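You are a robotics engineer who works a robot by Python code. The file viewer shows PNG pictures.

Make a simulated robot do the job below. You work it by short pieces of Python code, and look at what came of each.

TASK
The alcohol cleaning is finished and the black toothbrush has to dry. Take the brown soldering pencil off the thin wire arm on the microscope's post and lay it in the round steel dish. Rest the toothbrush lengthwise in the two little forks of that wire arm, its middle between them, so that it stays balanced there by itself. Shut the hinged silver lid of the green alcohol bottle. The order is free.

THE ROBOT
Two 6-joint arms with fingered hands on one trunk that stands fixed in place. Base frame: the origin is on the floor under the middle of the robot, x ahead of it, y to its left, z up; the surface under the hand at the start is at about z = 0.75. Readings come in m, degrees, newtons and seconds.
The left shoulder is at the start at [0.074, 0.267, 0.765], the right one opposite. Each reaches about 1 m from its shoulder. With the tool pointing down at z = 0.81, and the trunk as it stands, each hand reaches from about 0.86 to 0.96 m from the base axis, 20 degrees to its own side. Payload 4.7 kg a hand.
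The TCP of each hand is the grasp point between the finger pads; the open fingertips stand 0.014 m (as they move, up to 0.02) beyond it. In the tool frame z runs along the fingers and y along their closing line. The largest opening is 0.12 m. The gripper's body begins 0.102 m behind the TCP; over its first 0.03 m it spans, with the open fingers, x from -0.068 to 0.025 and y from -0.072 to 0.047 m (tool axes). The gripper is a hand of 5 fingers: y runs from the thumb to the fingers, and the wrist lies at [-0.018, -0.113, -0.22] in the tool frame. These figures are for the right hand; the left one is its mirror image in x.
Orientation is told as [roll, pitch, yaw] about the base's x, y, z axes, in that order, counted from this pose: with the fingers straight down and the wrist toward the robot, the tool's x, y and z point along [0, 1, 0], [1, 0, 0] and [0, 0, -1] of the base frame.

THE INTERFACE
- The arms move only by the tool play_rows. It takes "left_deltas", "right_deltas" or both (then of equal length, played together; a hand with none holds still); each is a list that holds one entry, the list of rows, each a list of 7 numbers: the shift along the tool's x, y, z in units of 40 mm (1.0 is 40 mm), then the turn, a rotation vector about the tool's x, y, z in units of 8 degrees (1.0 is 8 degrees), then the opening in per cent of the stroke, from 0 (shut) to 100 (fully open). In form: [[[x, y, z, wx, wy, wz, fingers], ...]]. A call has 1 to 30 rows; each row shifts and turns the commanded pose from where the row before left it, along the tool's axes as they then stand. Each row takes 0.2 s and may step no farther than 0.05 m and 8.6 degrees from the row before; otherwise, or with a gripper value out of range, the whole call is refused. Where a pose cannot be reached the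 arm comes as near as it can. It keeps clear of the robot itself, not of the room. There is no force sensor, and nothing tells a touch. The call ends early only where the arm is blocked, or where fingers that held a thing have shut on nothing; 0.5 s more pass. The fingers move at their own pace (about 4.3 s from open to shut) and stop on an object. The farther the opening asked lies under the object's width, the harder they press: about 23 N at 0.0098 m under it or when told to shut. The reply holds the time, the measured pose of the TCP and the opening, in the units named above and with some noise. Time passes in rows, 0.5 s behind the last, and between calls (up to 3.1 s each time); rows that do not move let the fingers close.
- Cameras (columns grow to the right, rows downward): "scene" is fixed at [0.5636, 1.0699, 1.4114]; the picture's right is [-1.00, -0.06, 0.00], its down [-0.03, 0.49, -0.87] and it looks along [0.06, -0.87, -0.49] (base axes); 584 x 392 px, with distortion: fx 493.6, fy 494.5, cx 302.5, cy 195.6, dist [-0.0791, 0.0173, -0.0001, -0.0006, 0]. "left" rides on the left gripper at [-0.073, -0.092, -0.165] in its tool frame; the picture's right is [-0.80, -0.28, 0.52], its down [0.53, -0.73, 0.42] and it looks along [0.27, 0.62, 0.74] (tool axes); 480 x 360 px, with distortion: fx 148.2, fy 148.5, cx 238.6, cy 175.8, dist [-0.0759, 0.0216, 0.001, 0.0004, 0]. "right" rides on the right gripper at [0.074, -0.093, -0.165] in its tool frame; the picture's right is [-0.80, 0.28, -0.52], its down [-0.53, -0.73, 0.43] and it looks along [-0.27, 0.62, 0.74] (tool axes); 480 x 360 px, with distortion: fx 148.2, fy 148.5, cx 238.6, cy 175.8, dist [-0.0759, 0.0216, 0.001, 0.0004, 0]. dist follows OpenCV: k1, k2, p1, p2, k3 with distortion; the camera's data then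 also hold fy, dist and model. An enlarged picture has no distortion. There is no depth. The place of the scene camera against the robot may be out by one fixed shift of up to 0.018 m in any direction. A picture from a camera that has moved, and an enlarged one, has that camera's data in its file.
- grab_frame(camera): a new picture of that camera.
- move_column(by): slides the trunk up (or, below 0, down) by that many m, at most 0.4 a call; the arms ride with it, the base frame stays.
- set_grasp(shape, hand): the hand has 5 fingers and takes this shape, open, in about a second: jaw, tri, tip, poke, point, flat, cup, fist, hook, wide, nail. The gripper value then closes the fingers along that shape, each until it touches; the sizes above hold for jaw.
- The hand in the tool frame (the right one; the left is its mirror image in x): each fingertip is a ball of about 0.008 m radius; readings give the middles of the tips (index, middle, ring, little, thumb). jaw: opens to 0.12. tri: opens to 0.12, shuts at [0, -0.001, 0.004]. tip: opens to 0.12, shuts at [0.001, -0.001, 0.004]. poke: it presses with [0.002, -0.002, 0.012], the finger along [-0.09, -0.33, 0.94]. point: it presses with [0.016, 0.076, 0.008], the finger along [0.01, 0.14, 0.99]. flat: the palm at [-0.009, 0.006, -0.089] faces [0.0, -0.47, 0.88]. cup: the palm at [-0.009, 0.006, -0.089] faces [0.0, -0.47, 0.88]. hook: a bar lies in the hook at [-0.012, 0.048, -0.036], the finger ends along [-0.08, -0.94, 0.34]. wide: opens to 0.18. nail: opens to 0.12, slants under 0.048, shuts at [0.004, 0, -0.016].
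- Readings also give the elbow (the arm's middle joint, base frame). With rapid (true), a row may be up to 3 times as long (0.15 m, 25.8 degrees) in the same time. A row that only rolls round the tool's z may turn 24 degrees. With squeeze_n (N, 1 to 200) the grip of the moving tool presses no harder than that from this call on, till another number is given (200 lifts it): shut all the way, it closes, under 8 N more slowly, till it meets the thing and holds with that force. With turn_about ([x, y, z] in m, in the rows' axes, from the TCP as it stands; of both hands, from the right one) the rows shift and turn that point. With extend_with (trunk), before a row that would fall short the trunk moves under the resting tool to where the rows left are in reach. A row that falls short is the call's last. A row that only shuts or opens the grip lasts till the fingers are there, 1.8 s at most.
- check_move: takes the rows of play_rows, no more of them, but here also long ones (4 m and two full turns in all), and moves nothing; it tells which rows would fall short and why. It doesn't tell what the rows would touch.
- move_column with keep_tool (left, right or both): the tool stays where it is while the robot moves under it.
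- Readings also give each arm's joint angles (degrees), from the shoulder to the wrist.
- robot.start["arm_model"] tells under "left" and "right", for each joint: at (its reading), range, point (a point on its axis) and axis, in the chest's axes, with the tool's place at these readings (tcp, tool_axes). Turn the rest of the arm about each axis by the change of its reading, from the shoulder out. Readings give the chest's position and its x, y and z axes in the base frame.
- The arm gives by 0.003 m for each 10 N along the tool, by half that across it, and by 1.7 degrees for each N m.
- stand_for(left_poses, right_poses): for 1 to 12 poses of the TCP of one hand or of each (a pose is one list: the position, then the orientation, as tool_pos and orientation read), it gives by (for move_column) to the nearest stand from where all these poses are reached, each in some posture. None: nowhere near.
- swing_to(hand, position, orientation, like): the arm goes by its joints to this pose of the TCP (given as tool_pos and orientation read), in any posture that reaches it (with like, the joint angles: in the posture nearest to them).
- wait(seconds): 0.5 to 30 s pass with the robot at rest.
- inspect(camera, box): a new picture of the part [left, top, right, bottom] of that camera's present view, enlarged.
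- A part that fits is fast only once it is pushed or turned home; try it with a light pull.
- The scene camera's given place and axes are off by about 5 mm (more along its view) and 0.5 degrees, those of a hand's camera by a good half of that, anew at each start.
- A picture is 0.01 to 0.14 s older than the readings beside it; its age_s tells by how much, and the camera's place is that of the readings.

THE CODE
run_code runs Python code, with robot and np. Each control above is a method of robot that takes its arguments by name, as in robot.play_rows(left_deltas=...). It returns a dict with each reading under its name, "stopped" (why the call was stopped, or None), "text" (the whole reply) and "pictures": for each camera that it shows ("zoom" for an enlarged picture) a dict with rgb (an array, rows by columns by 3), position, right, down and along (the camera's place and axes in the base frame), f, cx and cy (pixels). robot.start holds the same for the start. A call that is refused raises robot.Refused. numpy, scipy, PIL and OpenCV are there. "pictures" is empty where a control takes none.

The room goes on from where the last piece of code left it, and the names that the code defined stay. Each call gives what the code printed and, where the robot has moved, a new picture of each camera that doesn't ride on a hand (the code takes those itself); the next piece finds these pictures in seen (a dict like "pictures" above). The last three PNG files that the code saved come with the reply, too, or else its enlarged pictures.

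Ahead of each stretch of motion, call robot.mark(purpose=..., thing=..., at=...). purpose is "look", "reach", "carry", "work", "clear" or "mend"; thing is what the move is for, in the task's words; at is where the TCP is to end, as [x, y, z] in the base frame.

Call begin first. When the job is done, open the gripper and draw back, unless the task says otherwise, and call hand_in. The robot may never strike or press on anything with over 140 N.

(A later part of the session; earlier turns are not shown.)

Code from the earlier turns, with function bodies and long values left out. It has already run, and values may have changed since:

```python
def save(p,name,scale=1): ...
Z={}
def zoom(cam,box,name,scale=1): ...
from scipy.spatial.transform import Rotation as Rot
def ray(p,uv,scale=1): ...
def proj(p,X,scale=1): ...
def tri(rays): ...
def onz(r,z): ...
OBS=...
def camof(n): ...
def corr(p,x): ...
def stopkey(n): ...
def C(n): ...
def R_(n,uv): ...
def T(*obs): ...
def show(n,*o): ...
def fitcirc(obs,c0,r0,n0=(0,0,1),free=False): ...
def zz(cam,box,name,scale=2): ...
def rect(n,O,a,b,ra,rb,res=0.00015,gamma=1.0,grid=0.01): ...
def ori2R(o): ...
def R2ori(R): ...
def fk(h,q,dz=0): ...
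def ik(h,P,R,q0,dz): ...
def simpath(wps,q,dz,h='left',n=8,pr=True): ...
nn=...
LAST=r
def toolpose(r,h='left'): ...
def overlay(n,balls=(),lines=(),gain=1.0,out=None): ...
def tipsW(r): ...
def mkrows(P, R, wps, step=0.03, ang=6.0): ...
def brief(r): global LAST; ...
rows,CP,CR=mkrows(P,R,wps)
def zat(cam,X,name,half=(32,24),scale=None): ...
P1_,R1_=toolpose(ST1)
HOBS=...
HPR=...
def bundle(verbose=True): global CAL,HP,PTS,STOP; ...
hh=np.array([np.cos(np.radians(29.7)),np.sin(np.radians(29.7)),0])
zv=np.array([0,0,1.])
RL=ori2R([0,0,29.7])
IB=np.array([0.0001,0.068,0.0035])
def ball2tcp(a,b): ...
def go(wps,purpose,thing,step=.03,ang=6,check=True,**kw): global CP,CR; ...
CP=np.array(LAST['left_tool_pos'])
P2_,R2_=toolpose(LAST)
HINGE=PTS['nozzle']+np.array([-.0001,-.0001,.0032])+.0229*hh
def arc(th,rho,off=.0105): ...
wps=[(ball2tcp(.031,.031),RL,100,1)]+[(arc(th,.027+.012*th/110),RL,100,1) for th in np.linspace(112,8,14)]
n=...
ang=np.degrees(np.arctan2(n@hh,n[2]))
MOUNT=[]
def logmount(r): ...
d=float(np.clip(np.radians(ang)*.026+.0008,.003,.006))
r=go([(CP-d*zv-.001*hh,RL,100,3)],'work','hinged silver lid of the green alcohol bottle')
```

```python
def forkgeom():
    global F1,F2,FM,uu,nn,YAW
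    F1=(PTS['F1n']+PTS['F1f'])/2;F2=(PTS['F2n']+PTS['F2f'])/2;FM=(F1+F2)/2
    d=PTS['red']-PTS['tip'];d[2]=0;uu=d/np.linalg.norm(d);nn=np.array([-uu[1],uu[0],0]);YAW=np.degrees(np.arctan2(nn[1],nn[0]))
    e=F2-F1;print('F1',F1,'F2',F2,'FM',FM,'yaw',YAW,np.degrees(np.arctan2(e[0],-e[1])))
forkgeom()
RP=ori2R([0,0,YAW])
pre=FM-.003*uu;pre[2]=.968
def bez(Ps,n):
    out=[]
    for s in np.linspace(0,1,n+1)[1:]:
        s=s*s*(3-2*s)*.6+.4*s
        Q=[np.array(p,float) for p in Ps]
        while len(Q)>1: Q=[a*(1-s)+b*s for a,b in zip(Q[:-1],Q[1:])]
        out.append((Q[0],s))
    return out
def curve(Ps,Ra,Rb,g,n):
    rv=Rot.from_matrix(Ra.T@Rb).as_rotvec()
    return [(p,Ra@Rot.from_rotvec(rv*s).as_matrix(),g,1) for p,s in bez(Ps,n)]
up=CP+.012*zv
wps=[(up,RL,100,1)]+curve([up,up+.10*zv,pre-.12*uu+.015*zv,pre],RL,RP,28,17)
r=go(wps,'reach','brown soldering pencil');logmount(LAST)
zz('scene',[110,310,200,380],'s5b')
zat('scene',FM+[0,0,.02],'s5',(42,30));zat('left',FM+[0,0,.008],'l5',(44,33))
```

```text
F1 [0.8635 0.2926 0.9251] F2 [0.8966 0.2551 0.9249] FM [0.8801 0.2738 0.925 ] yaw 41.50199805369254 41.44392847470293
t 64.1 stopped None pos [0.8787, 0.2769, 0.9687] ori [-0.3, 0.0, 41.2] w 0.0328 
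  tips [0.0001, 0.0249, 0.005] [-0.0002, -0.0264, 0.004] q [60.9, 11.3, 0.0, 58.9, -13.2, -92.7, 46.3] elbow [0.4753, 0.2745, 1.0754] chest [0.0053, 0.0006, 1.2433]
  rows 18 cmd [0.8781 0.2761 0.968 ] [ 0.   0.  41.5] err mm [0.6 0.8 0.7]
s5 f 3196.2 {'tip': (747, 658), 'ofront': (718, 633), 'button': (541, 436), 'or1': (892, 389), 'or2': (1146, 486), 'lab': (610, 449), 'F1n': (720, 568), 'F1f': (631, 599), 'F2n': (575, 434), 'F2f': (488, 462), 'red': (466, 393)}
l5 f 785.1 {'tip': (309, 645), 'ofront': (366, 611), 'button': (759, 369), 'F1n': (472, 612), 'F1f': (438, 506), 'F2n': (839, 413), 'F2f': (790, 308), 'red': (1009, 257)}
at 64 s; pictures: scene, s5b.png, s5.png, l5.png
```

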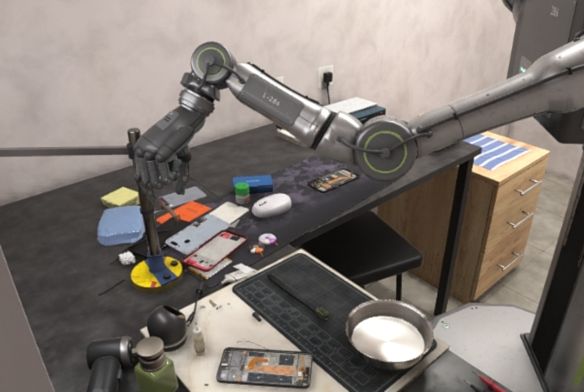

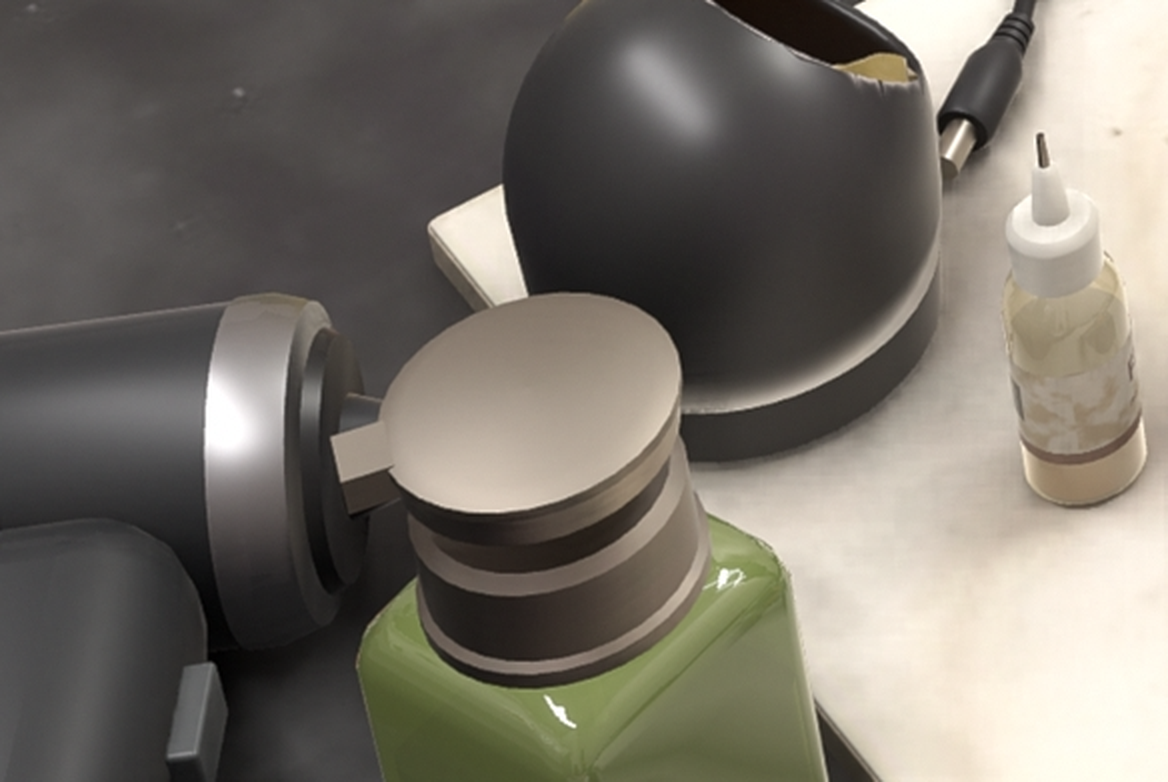

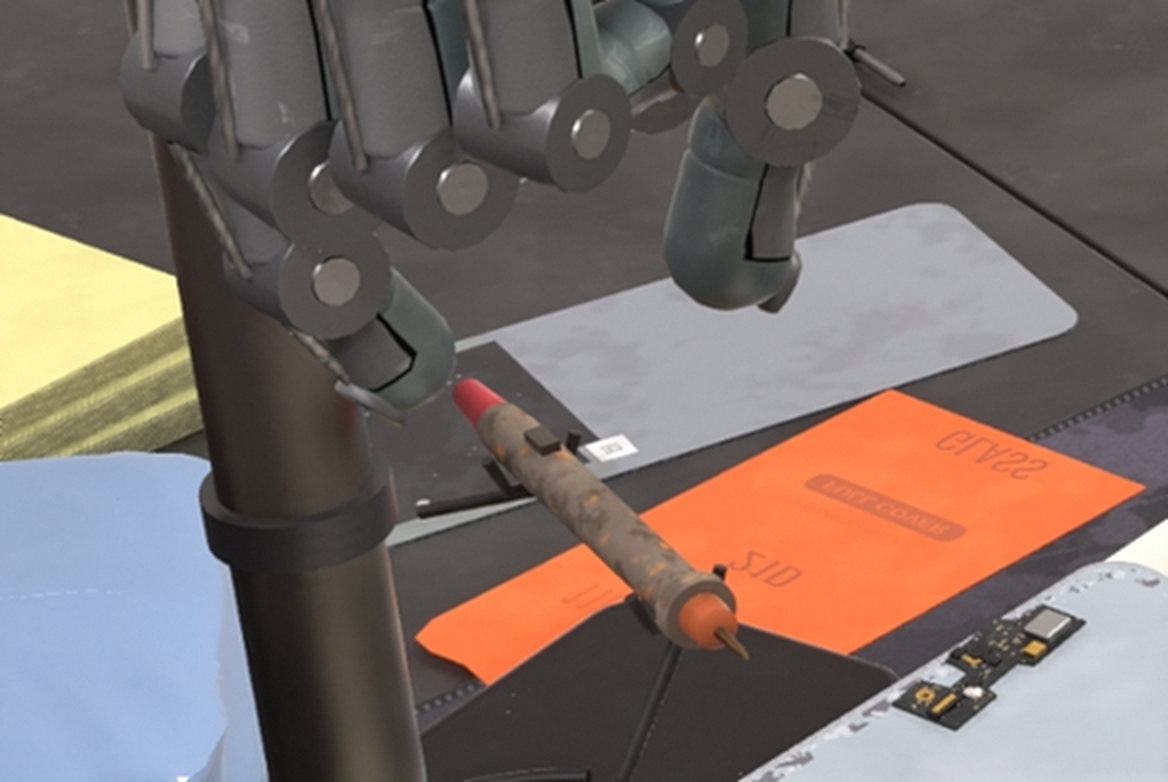

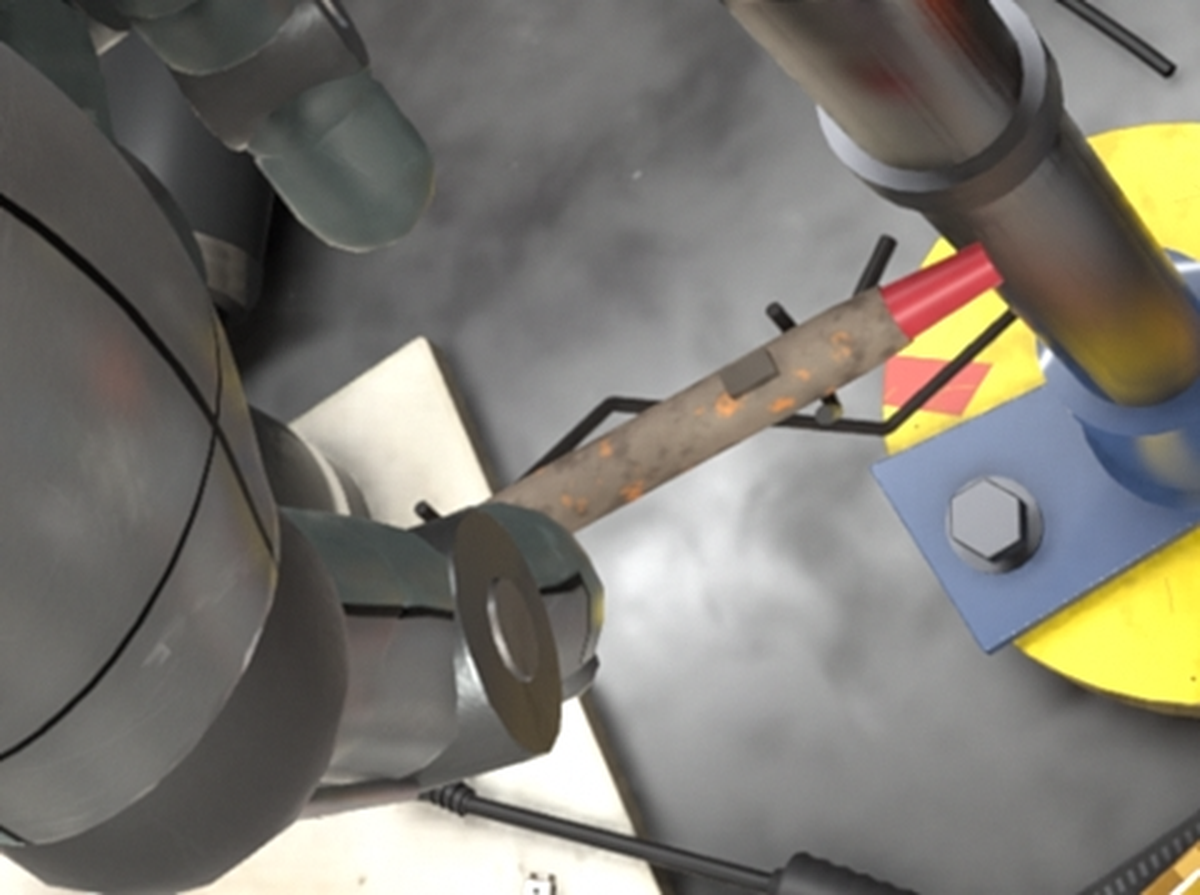

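```python
def mount():
    t=np.mean([m[0] for m in MOUNT],0);U,S,Vt=np.linalg.svd(np.mean([m[1] for m in MOUNT],0));return t,U@Vt
def pose_from(p):
    t,M=mount();Rc=np.stack([p['right'],p['down'],p['along']],1);U,S,Vt=np.linalg.svd(Rc);R=U@Vt@M.T
    return p['position']-R@t,R
print(mount(),np.std([m[0] for m in MOUNT],0))
for n in ['l0','l_h','l1_bo','l2','l3','l4','l5']:
    P,R=pose_from(Z[n]);print(n,P,R2ori(R))
for k,uv in [('button',(749,372)),('F1f',(423,509)),('F2n',(827,414)),('F2f',(774,310)),('red',(992,262))]: OBS[k].append(('l5',uv))
PAIR={'s_h':'l_h','s1_h':'l1_bo','s2':'l2','l2':'l2','s3':'l3','s4':'l4','s5':'l5','l5':'l5'}
HOBS['idip']+=[('s3',(559,236),0,0),('s4',(564,262),0,0)];HOBS['ipip']+=[('s3',(586,44),0,0),('s4',(592,70),0,0)]
HOBS['iball28']=[('s5',(403,357),0,0),('l5',(365,183),0,0)];HPR['iball28']=([.0001,.0249,.005],.0008)
HOBS['tball28']=[('s5',(726,247),0,0)];HPR['tball28']=([0,-.0264,.004],.001)
HOBS['lpip']=[('s1_h',(583,325),0,0),('s2',(616,280),0,0),('s3',(986,197),0,0),('s4',(992,223),0,0),('s5',(590,134),0,0)];HPR['lpip']=([.054,.017,-.046],.005)
HOBS['rpip']=[('s1_h',(481,340),0,0),('s5',(462,188),0,0)];HPR['rpip']=([.039,.03,-.036],.005)
def repose():
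    for k in HOBS: HOBS[k]=[(n,uv)+pose_from(Z[PAIR[n]]) for n,uv,_,_ in HOBS[k]]
repose();bundle(['tip','red','button','F1n','F1f','F2n','F2f','stain','dish']);forkgeom()
show('post ring',('s_arm',(348,365)),('r_arm',(666,258)),('l_arm',(400,270)))
X=show('post top',('s_post',(584,88)),('l_sh2',(886,85)),('r_sh',(363,337)));print((X-FM)@uu,(X-FM)@nn)
p=robot.grab_frame(camera='left')['pictures']['left'];save(p,'l5f.png',2)
zat('right',FM+[0,0,.08],'r5',(40,30))
```

```text
(array([-0.0726, -0.0916, -0.1655]), array([[-0.8037,  0.5321,  0.2665],
       [-0.2791, -0.7326,  0.6208],
       [ 0.5255,  0.4245,  0.7373]])) [0.0008 0.0006 0.0005]
l0 [0.4468 0.5372 1.0608] [-0.1031 -0.0203  0.0046]
l_h [0.4471 0.5372 1.0605] [-0.1595  0.038   0.0052]
l1_bo [0.8051 0.5313 0.9981] [ 0.1431 -9.9568 29.4923]
l2 [0.8303 0.545  0.8856] [-0.1924 -0.0414 29.7535]
l3 [0.7771 0.5112 0.8682] [-0.1554 -0.0637 29.6576]
l4 [0.7777 0.5125 0.8662] [-0.225  -0.6136 29.7035]
l5 [0.8786 0.2775 0.9693] [-0.1467 -0.0865 41.2802]
cal mm [-8.6266  4.3097  7.6994 -0.4855  2.1029 -0.6841  2.9246 -2.4191 -5.9908] 
deg [ 0.4968 -0.0903  0.1887 -0.1477 -0.0675 -0.0551 -0.0831  0.0312  0.1456]
stops [('l', array([-0.2,  0.1,  0.1]), array([ 0.01, -0.05, -0.02])), ('l', array([-0.1,  0.2, -0. ]), array([-0.04, -0.01,  0.01])), ('l', array([ 0. ,  0.2, -0.1]), array([-0.03,  0.01,  0.01])), ('l', array([-0. , -0.4,  0.1]), array([ 0.05, -0.  , -0.  ])), ('l', array([ 0.3, -0. , -0.1]), array([ 0.  ,  0.05, -0.01])), ('r', array([ 0.1, -0.1, -0.1]), array([-0.01,  0.  ,  0.01]))]
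tip [0.8471 0.3102 0.9257] [0.6 0.7 0.7]
button [0.8919 0.2596 0.9315] [0.6 0.7 0.7]
stain [0.6461 0.3535 0.7602] [0.6 0.8 0.8]
dish [0.4669 0.4336 0.7715] [0.7 0.9 1. ]
F1n [0.8571 0.2885 0.9273] [0.6 0.7 0.7]
F1f [0.8675 0.2976 0.9271] [0.6 0.7 0.7]
F2n [0.89   0.2511 0.9271] [0.6 0.7 0.7]
F2f [0.9004 0.2602 0.9271] [0.6 0.7 0.7]
red [0.9112 0.2375 0.9259] [0.6 0.7 0.7]
{'idip': array([ 0.0103,  0.0641, -0.0195]), 'ipip': array([ 0.0085,  0.0558, -0.049 ]), 'tip_': array([ 0.0109, -0.0595, -0.0243]), 'iball': array([0.0002, 0.0676, 0.0024]), 'iball28': array([0.0004, 0.0245, 0.0052]), 'tball28': array([-0.0001, -0.0258,  0.0042]), 'lpip': array([ 0.0645,  0.0161, -0.0536]), 'rpip': array([ 0.0424,  0.0267, -0.0393])}
big [('button', 'r_arm2', array([0.2, 3.9])), ('button', 'l5', array([-2.7, -0. ])), ('idip', 's1_h', array([-3. , -1.5])), ('idip', 's2', array([3.2, 6.9])), ('idip', 's4', array([ -8.5, -11.3])), ('ipip', 's_h', array([2.7, 2.3])), ('ipip', 's1_h', array([-3.7, -1.5])), ('ipip', 's2', array([2.1, 7.7])), ('ipip', 's4', array([ -7. , -12.5])), ('tip_', 's1_h', array([-5.6, -5.7])), ('tip_', 's2', array([3.6, 1.5])), ('iball', 's1_h', array([-3.9, -1.7])), ('iball', 's2', array([5.1, 2.4])), ('lpip', 's1_h', array([-5.4,  1.7])), ('lpip', 's2', array([5.7, 6. ])), ('lpip', 's4', array([ -6.6, -10.7])), ('lpip', 's5', array([3.2, 0.1])), ('rpip', 's1_h', array([-0.1, -2.7])), ('rpip', 's5', array([0.5, 3.7]))] cost 70.55050555551969
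F1 [0.8623 0.2931 0.9272] F2 [0.8952 0.2557 0.9271] FM [0.8788 0.2744 0.9272] yaw 41.39773391969984 41.38729826267759
post ring [0.9336 0.253  0.9188] [0.4, 0.3, 0.5]
post top [0.9326 0.2533 1.0821] [0.5, 0.8, 0.6]
0.051441327610806754 0.026467119664419187
r5 f 809.4 {'tip': (435, 566), 'ofront': (469, 562), 'button': (683, 534), 'hole': (985, 820), 'F1n': (524, 574), 'F1f': (520, 536), 'F2n': (703, 556), 'F2f': (698, 519), 'red': (781, 531)}
at 64 s; pictures: l5f.png, r5.png
```

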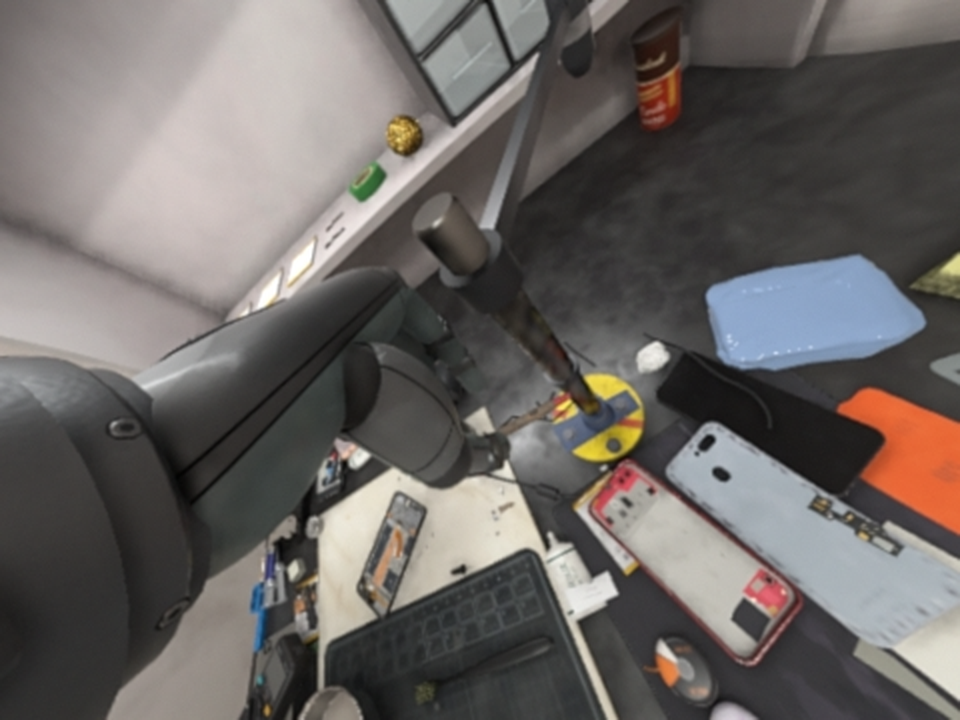

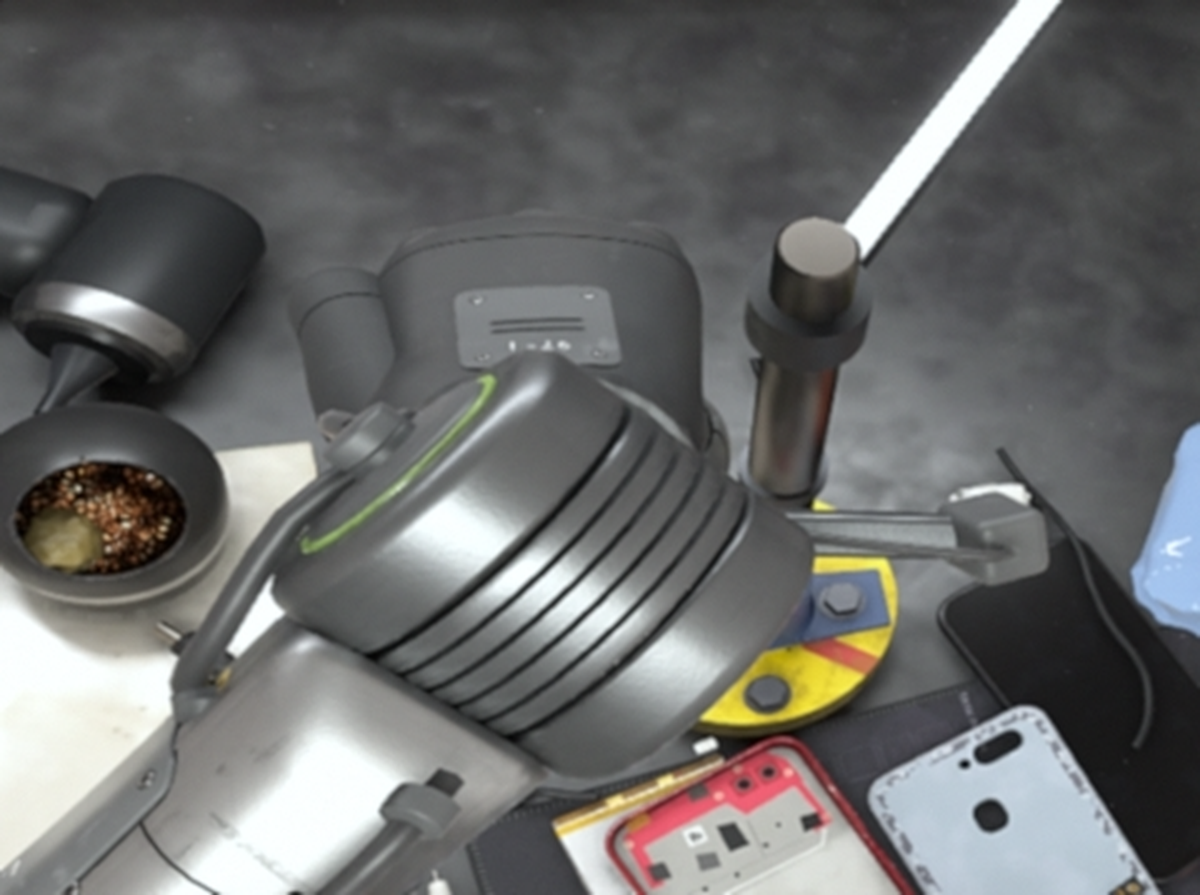

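```python
for k in HOBS: HOBS[k]=[o for o in HOBS[k] if o[0]!='s4']
bundle(['tip','red','button','F1n','F1f','F2n','F2f','stain','dish']);forkgeom()
Pn,Rn=pose_from(Z['l5']);OFF=Pn-CP;print('off',OFF)
g=FM-.003*uu;g[2]=(PTS['tip'][2]+PTS['red'][2])/2+.0043
tg=g-OFF;print(tg,tg-CP)
r=go([(tg+.012*zv,RP,24,3),(tg,RP,20,3)],'reach','brown soldering pencil');logmount(LAST)
zat('scene',FM+[0,0,.005],'s6',(36,24));zat('left',FM+.01*uu,'l6',(40,30))
for n in ['s6','l6']: overlay(n,[(tipsW(LAST)[0],.008),(tipsW(LAST)[4],.0095)])
```

```text
cal mm [-8.6939  3.9469  7.6636 -0.52    2.0191 -0.8141  3.0613 -2.443  -6.0086] 
deg [ 0.4825 -0.0851  0.1649 -0.1613 -0.0688 -0.0476 -0.0926  0.0166  0.1456]
stops [('l', array([-0.2,  0. ,  0.1]), array([ 0.01, -0.05, -0.02])), ('l', array([-0.1,  0.2, -0. ]), array([-0.04, -0.01,  0.01])), ('l', array([-0. ,  0.2, -0.1]), array([-0.03,  0.01,  0.01])), ('l', array([-0. , -0.3,  0.1]), array([ 0.04, -0.  , -0.  ])), ('l', array([ 0.3, -0. , -0.1]), array([ 0.  ,  0.05, -0.01])), ('r', array([ 0.1, -0.1, -0.1]), array([-0.01,  0.  ,  0.01]))]
tip [0.8471 0.3101 0.9257] [0.6 0.7 0.7]
button [0.8919 0.2595 0.9315] [0.6 0.7 0.7]
stain [0.646  0.3535 0.7604] [0.6 0.8 0.8]
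dish [0.4668 0.4336 0.7718] [0.7 0.9 1. ]
F1n [0.8571 0.2885 0.9273] [0.6 0.7 0.7]
F1f [0.8674 0.2976 0.9272] [0.6 0.7 0.7]
F2n [0.89   0.2511 0.9271] [0.6 0.7 0.7]
F2f [0.9004 0.2602 0.9271] [0.6 0.7 0.7]
red [0.9112 0.2374 0.9259] [0.6 0.7 0.7]
{'idip': array([ 0.0084,  0.0641, -0.0186]), 'ipip': array([ 0.006 ,  0.0558, -0.0479]), 'tip_': array([ 0.011 , -0.0595, -0.0246]), 'iball': array([0.0002, 0.0676, 0.0023]), 'iball28': array([0.0004, 0.0245, 0.0051]), 'tball28': array([-0.0001, -0.0258,  0.0042]), 'lpip': array([ 0.0631,  0.0159, -0.0531]), 'rpip': array([ 0.0422,  0.0267, -0.0393])}
big [('button', 'r_arm2', array([0.2, 4. ])), ('button', 'l5', array([-2.6, -0. ])), ('idip', 's1_h', array([-4.6, -2.6])), ('idip', 's2', array([2.4, 3.6])), ('idip', 's3', array([-0.7, -3.7])), ('ipip', 's1_h', array([-5.4, -2.6])), ('ipip', 's2', array([1.7, 3.6])), ('ipip', 's3', array([-0.5, -5.8])), ('tip_', 's1_h', array([-5.5, -6. ])), ('tip_', 's2', array([3.2, 1.2])), ('iball', 's1_h', array([-3.8, -1.8])), ('iball', 's2', array([4.8, 2.1])), ('lpip', 's1_h', array([-6.4,  0.6])), ('lpip', 's2', array([5.3, 2.9])), ('lpip', 's3', array([-0.4, -5.9])), ('rpip', 's1_h', array([-0. , -2.5])), ('rpip', 's5', array([0.3, 3.4]))] cost 54.5482639859265
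F1 [0.8622 0.2931 0.9272] F2 [0.8952 0.2556 0.9271] FM [0.8787 0.2743 0.9272] yaw 41.40359833036952 41.39368906171657
off [0.0005 0.0014 0.0013]
[0.8762 0.2752 0.9289] [-0.0019 -0.0009 -0.0391]
t 65.7 stopped None pos [0.8773, 0.2755, 0.93] ori [-0.3, 0.0, 41.2] w 0.0219 
  tips [-0.0003, 0.0215, 0.0045] [0.0002, -0.0219, 0.0042] q [58.4, 10.2, 0.0, 57.7, -14.2, -89.2, 47.5] elbow [0.4654, 0.2681, 1.0535] chest [0.0053, 0.0006, 1.2433]
  rows 6 cmd [0.8762 0.2752 0.9289] [ 0.   0.  41.5] err mm [1.1 0.3 1.1]
s6 f 3935.7 {'tip': (767, 607), 'ofront': (732, 576), 'button': (514, 334), 'or1': (946, 275), 'lab': (598, 349), 'F1n': (734, 496), 'F1f': (624, 534), 'F2n': (555, 331), 'F2f': (448, 366), 'red': (422, 280)}
l6 f 872.1 {'tip': (121, 733), 'ofront': (190, 689), 'button': (665, 375), 'F1n': (312, 687), 'F1f': (278, 558), 'F2n': (763, 428), 'F2f': (707, 302), 'red': (975, 231)}
at 66 s; pictures: scene, s6.png, l6.png
```

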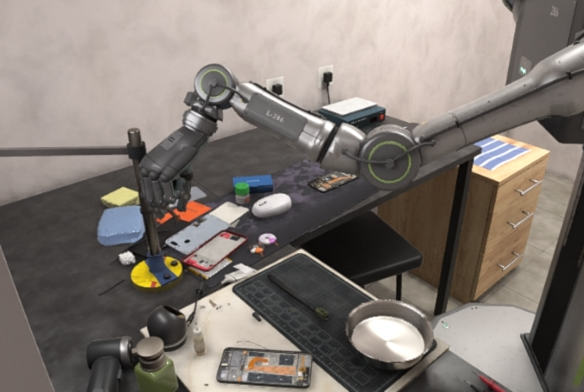

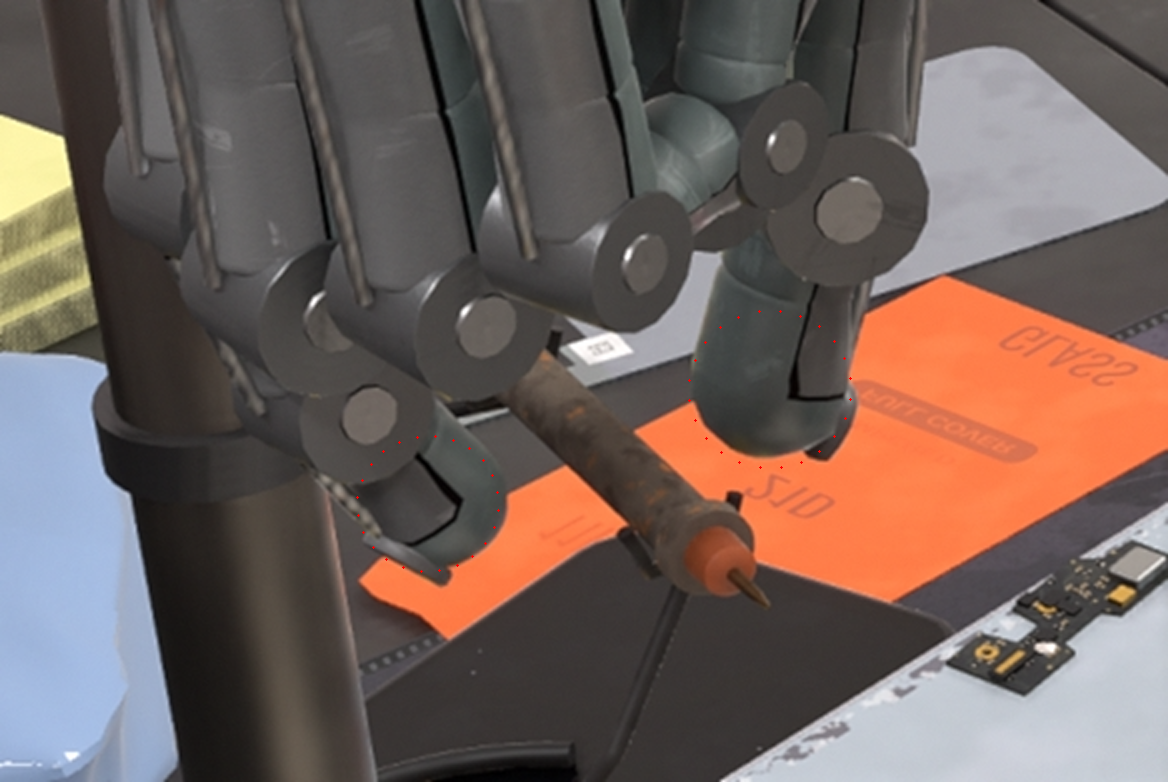

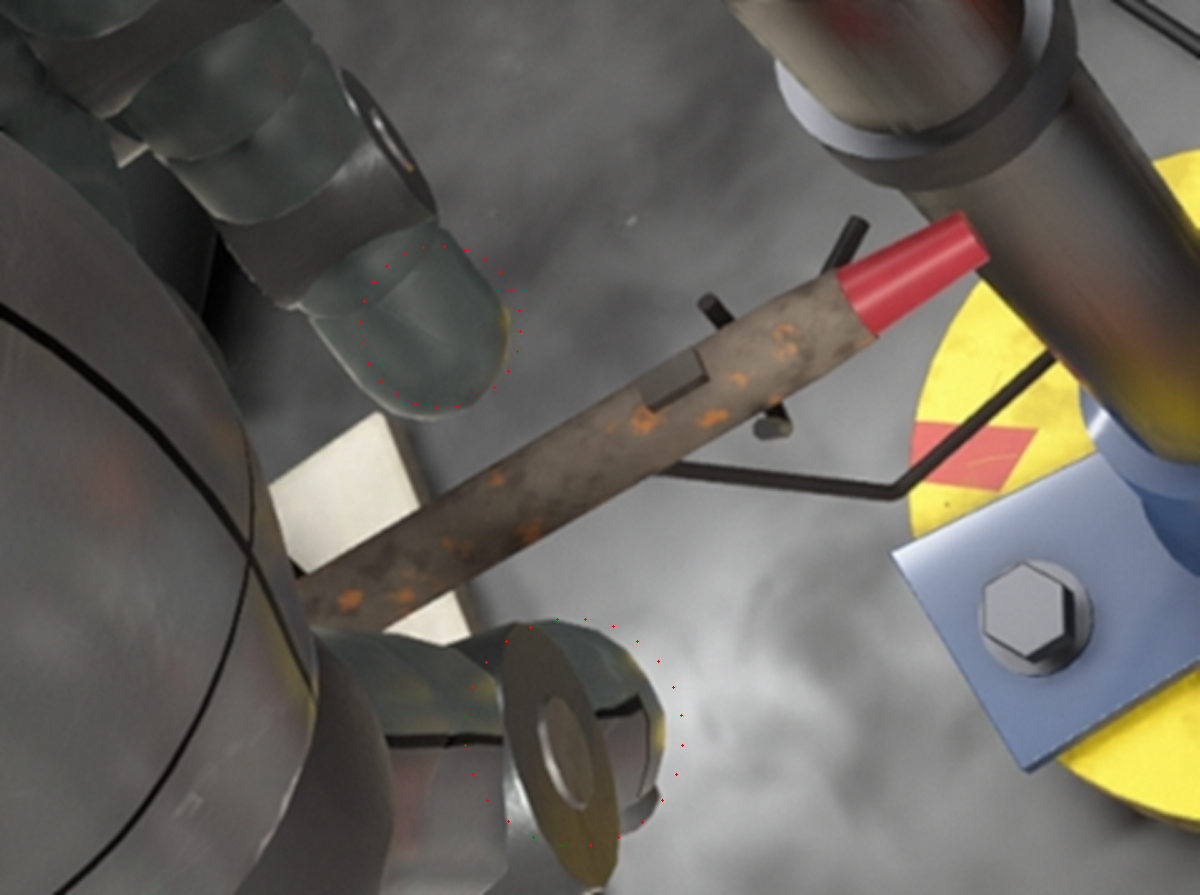

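```python
ST6=LAST
r=go([(CP,RP,0,3)],'reach','brown soldering pencil',check=False,squeeze_n=6);logmount(LAST)
zat('scene',FM+[0,0,.005],'s7',(36,24));zat('left',FM+.01*uu,'l7',(40,30))
```

```text
t 67.8 stopped None pos [0.8772, 0.2756, 0.9298] ori [-0.3, 0.0, 41.3] w 0.0002 
  tips [-0.001, 0.0088, 0.0053] [0.0006, -0.0114, 0.0038] q [58.4, 10.2, 0.0, 57.7, -14.2, -89.2, 47.6] elbow [0.4654, 0.2681, 1.0535] chest [0.0053, 0.0006, 1.2433]
  rows 3 cmd [0.8762 0.2752 0.9289] [ 0.   0.  41.5] err mm [1.  0.4 0.9]
s7 f 3935.7 {'tip': (767, 607), 'ofront': (732, 576), 'button': (514, 334), 'or1': (946, 275), 'lab': (598, 349), 'F1n': (734, 496), 'F1f': (624, 534), 'F2n': (555, 331), 'F2f': (448, 366), 'red': (422, 280)}
l7 f 872.1 {'tip': (121, 731), 'ofront': (190, 688), 'button': (666, 374), 'F1n': (312, 685), 'F1f': (278, 557), 'F2n': (764, 427), 'F2f': (707, 301), 'red': (975, 230)}
at 68 s; pictures: scene, s7.png, l7.png
```

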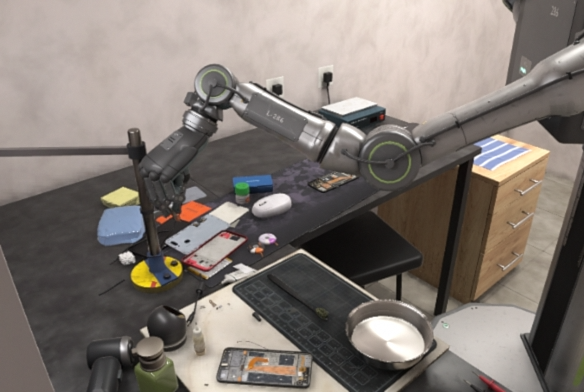

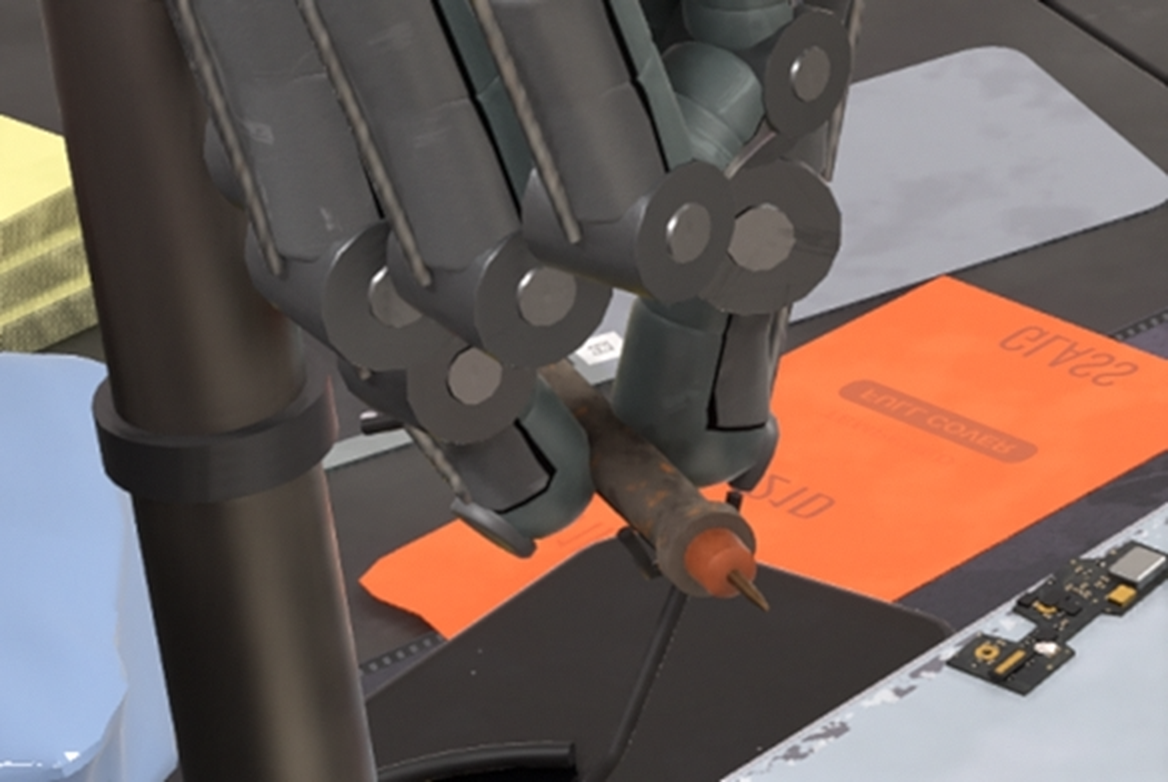

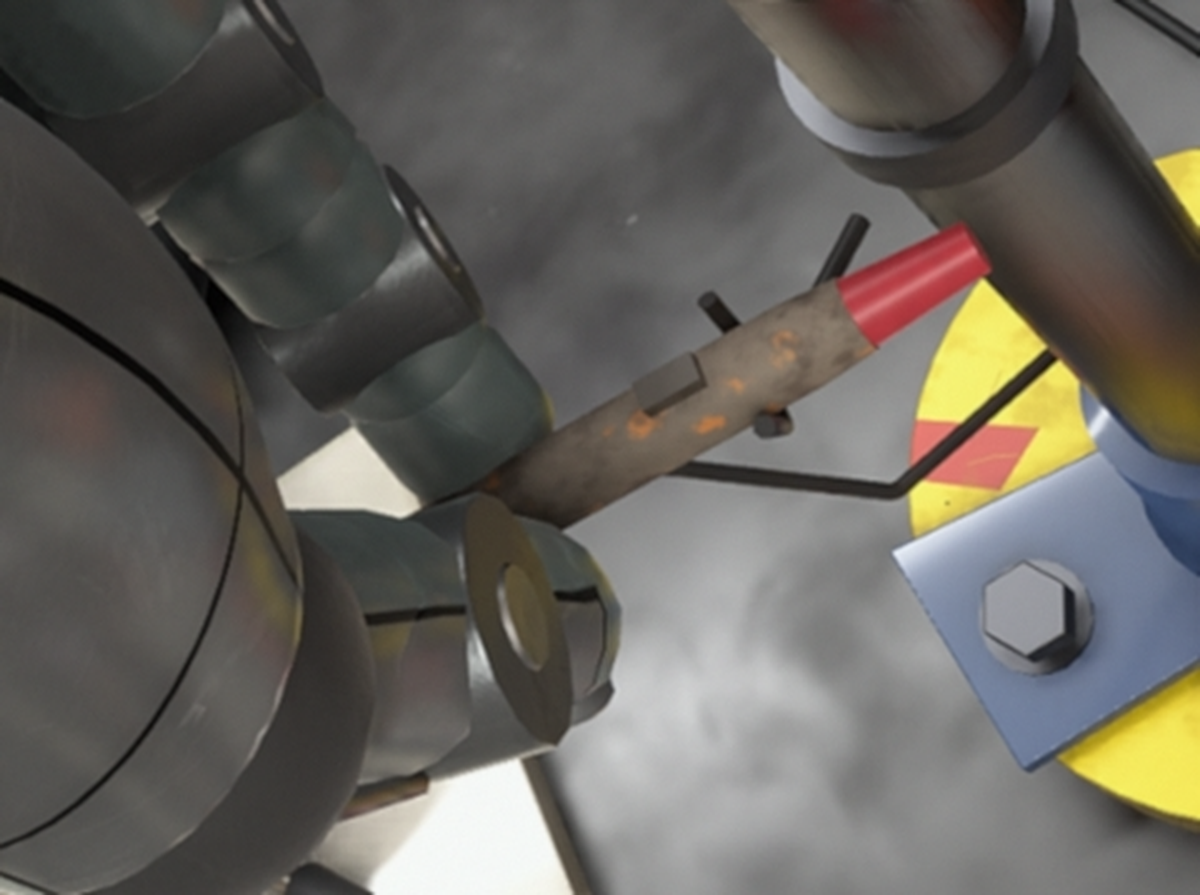

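```python
r=go([(CP+.008*zv,RP,0,2),(CP+.024*zv,RP,0,2)],'carry','brown soldering pencil',check=False);logmount(LAST)
zz('scene',[148,185,193,222],'s8');zat('left',FM+.01*uu+.008*zv,'l8',(40,30))
```

```text
t 69.2 stopped None pos [0.8772, 0.2753, 0.9542] ori [-0.4, 0.0, 41.2] w 0.0002 
  tips [-0.0013, 0.0091, 0.0055] [0.0006, -0.0114, 0.0038] q [59.7, 10.8, 0.0, 59.1, -13.6, -91.7, 46.7] elbow [0.4711, 0.2751, 1.0616] chest [0.0053, 0.0006, 1.2433]
  rows 4 cmd [0.8762 0.2752 0.9529] [ 0.   0.  41.5] err mm [1.  0.1 1.3]
l8 f 869.3 {'tip': (186, 726), 'ofront': (250, 686), 'button': (696, 403), 'F1n': (368, 686), 'F1f': (331, 566), 'F2n': (787, 453), 'F2f': (731, 334), 'red': (980, 273)}
at 69 s; pictures: scene, s8.png, l8.png
```

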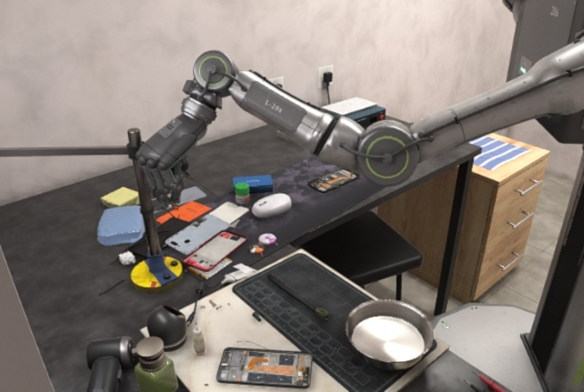

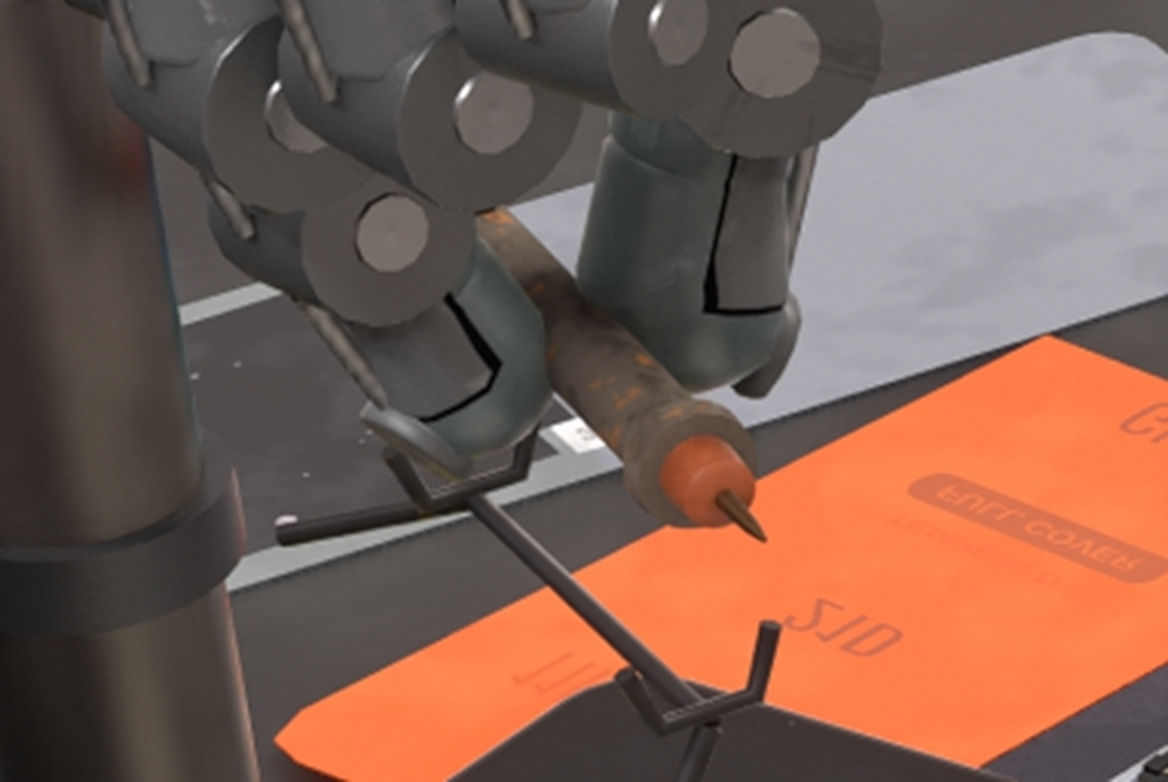

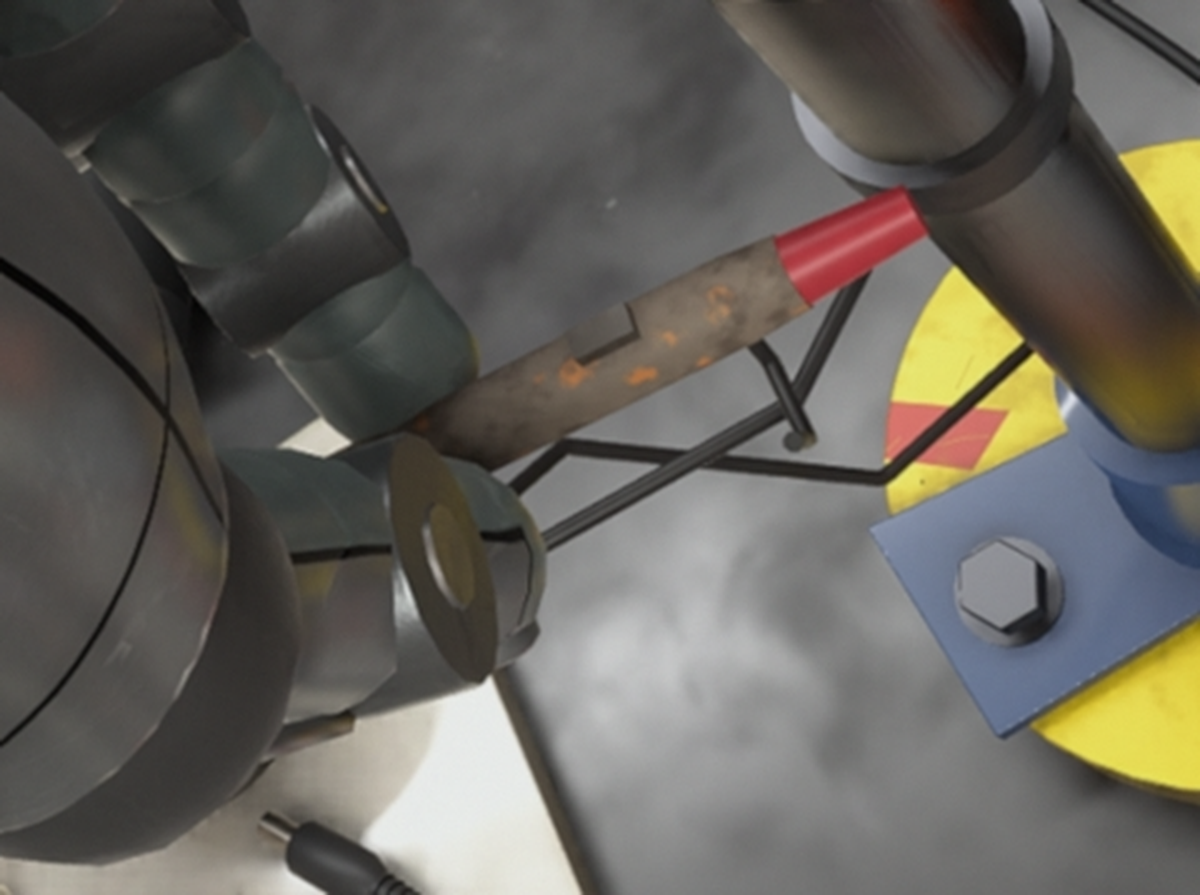

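```python
D=PTS['dish']-.003*uu-OFF*[1,1,0]
top=np.array([D[0],D[1],.826]);low=np.array([D[0],D[1],.790])
wps=curve([CP,CP+[-.10,.02,.01],top+[.02,-.008,.075],top],RP,RP,0,22)+[(top-.022*zv,RP,0,2),(low,RP,0,3)]
print([w[0].round(3) for w in wps[-10:]])
r=go(wps,'carry','brown soldering pencil')
if r:
    logmount(LAST);zat('scene',PTS['dish']+.015*zv,'s9',(54,36));zat('left',PTS['dish']+.01*uu,'l9',(72,54))
```

```text
[array([0.531, 0.405, 0.883]), array([0.512, 0.414, 0.873]), array([0.496, 0.421, 0.863]), array([0.484, 0.426, 0.853]), array([0.475, 0.43 , 0.845]), array([0.469, 0.432, 0.837]), array([0.466, 0.434, 0.831]), array([0.464, 0.434, 0.826]), array([0.464, 0.434, 0.804]), array([0.464, 0.434, 0.79 ])]
left hand would fall short: row 11, 12, 13 (row 11: joint 5 at its end (1 is at the shoulder); short by 0.02 m and 0.0 degrees; another posture of the arm reaches the last pose; with extend_with the robot looks for a place from which the rows are in reach)
left fingertips at the last pose, as now bent (base frame): [[0.471, 0.441, 0.786], [0.455, 0.441, 0.861], [0.439, 0.454, 0.868], [0.429, 0.464, 0.875], [0.456, 0.428, 0.787]]
at 69 s; pictures: scene
```

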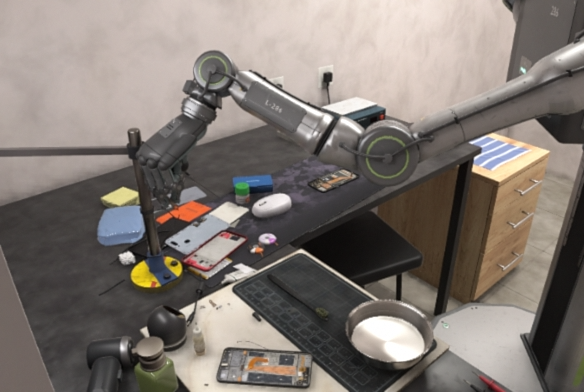

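```python
wps=curve([CP,CP+[-.12,.02,.0],top+[.10,-.04,.012],top],RP,RP,0,22)+[(top-.022*zv,RP,0,2),(low,RP,0,3)]
q=np.array(LAST['left_joint angles'])
for w in wps[::2]:
    q,e=ik('left',w[0],w[1],q,.48);print(w[0].round(3),q.round(),round(e,1),fk('left',q,.48)[2][3].round(3))
r=go(wps,'carry','brown soldering pencil')
if r:
    logmount(LAST);zat('scene',PTS['dish']+.015*zv,'s9',(54,36));zat('left',PTS['dish']+.01*uu,'l9',(72,54))
```

```text
[0.868 0.277 0.953] [ 59.  11.   0.  59. -14. -92.  47.] 0.0 [0.469 0.273 1.06 ]
[0.844 0.282 0.951] [ 56.  11.   0.  67. -14. -96.  45.] 0.0 [0.455 0.281 1.035]
[0.81  0.292 0.944] [  51.   11.    0.   77.  -14. -100.   44.] 0.0 [0.434 0.292 1.004]
[0.766 0.306 0.932] [  45.   11.    0.   87.  -14. -105.   42.] 0.0 [0.405 0.306 0.969]
[0.716 0.325 0.915] [  38.   12.    0.   98.  -14. -108.   40.] 0.0 [0.368 0.324 0.934]
[0.663 0.347 0.894] [  30.   14.    0.  107.  -12. -110.   40.] 0.0 [0.323 0.347 0.903]
[0.61  0.37  0.873] [  23.   16.    0.  116.  -10. -111.   40.] 0.0 [0.273 0.373 0.88 ]
[0.562 0.392 0.854] [  16.   19.    0.  122.   -7. -111.   42.] 0.0 [0.223 0.4   0.865]
[0.522 0.41  0.84 ] [  10.   22.    0.  127.   -4. -110.   44.] 0.0 [0.178 0.425 0.86 ]
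[0.492 0.423 0.831] [   5.   25.    0.  130.   -1. -108.   46.] 0.0 [0.142 0.446 0.861]
[0.471 0.432 0.827] [   2.   27.    0.  132.    1. -107.   48.] 0.0 [0.118 0.461 0.865]
[0.464 0.434 0.804] [  -1.   26.    0.  130.   -1. -103.   48.] 0.0 [0.096 0.453 0.859]
t 75.1 stopped None pos [0.4632, 0.4359, 0.7909] ori [-0.1, 0.4, 41.8] w 0.0002 
  tips [-0.0011, 0.0091, 0.0059] [0.0006, -0.0114, 0.0038] q [-2.0, 24.9, 0.0, 129.9, -1.6, -101.2, 47.4] elbow [0.0886, 0.4475, 0.8543] chest [0.0051, 0.0019, 1.2442]
  rows 27 cmd [0.4642 0.4344 0.79  ] [ 0.   0.  41.5] err mm [-1.   1.5  0.9]
s9 f 2598.1 {'dish': (575, 452)}
l9 f 473.7 {'dish': (545, 466)}
at 75 s; pictures: scene, s9.png, l9.png
```

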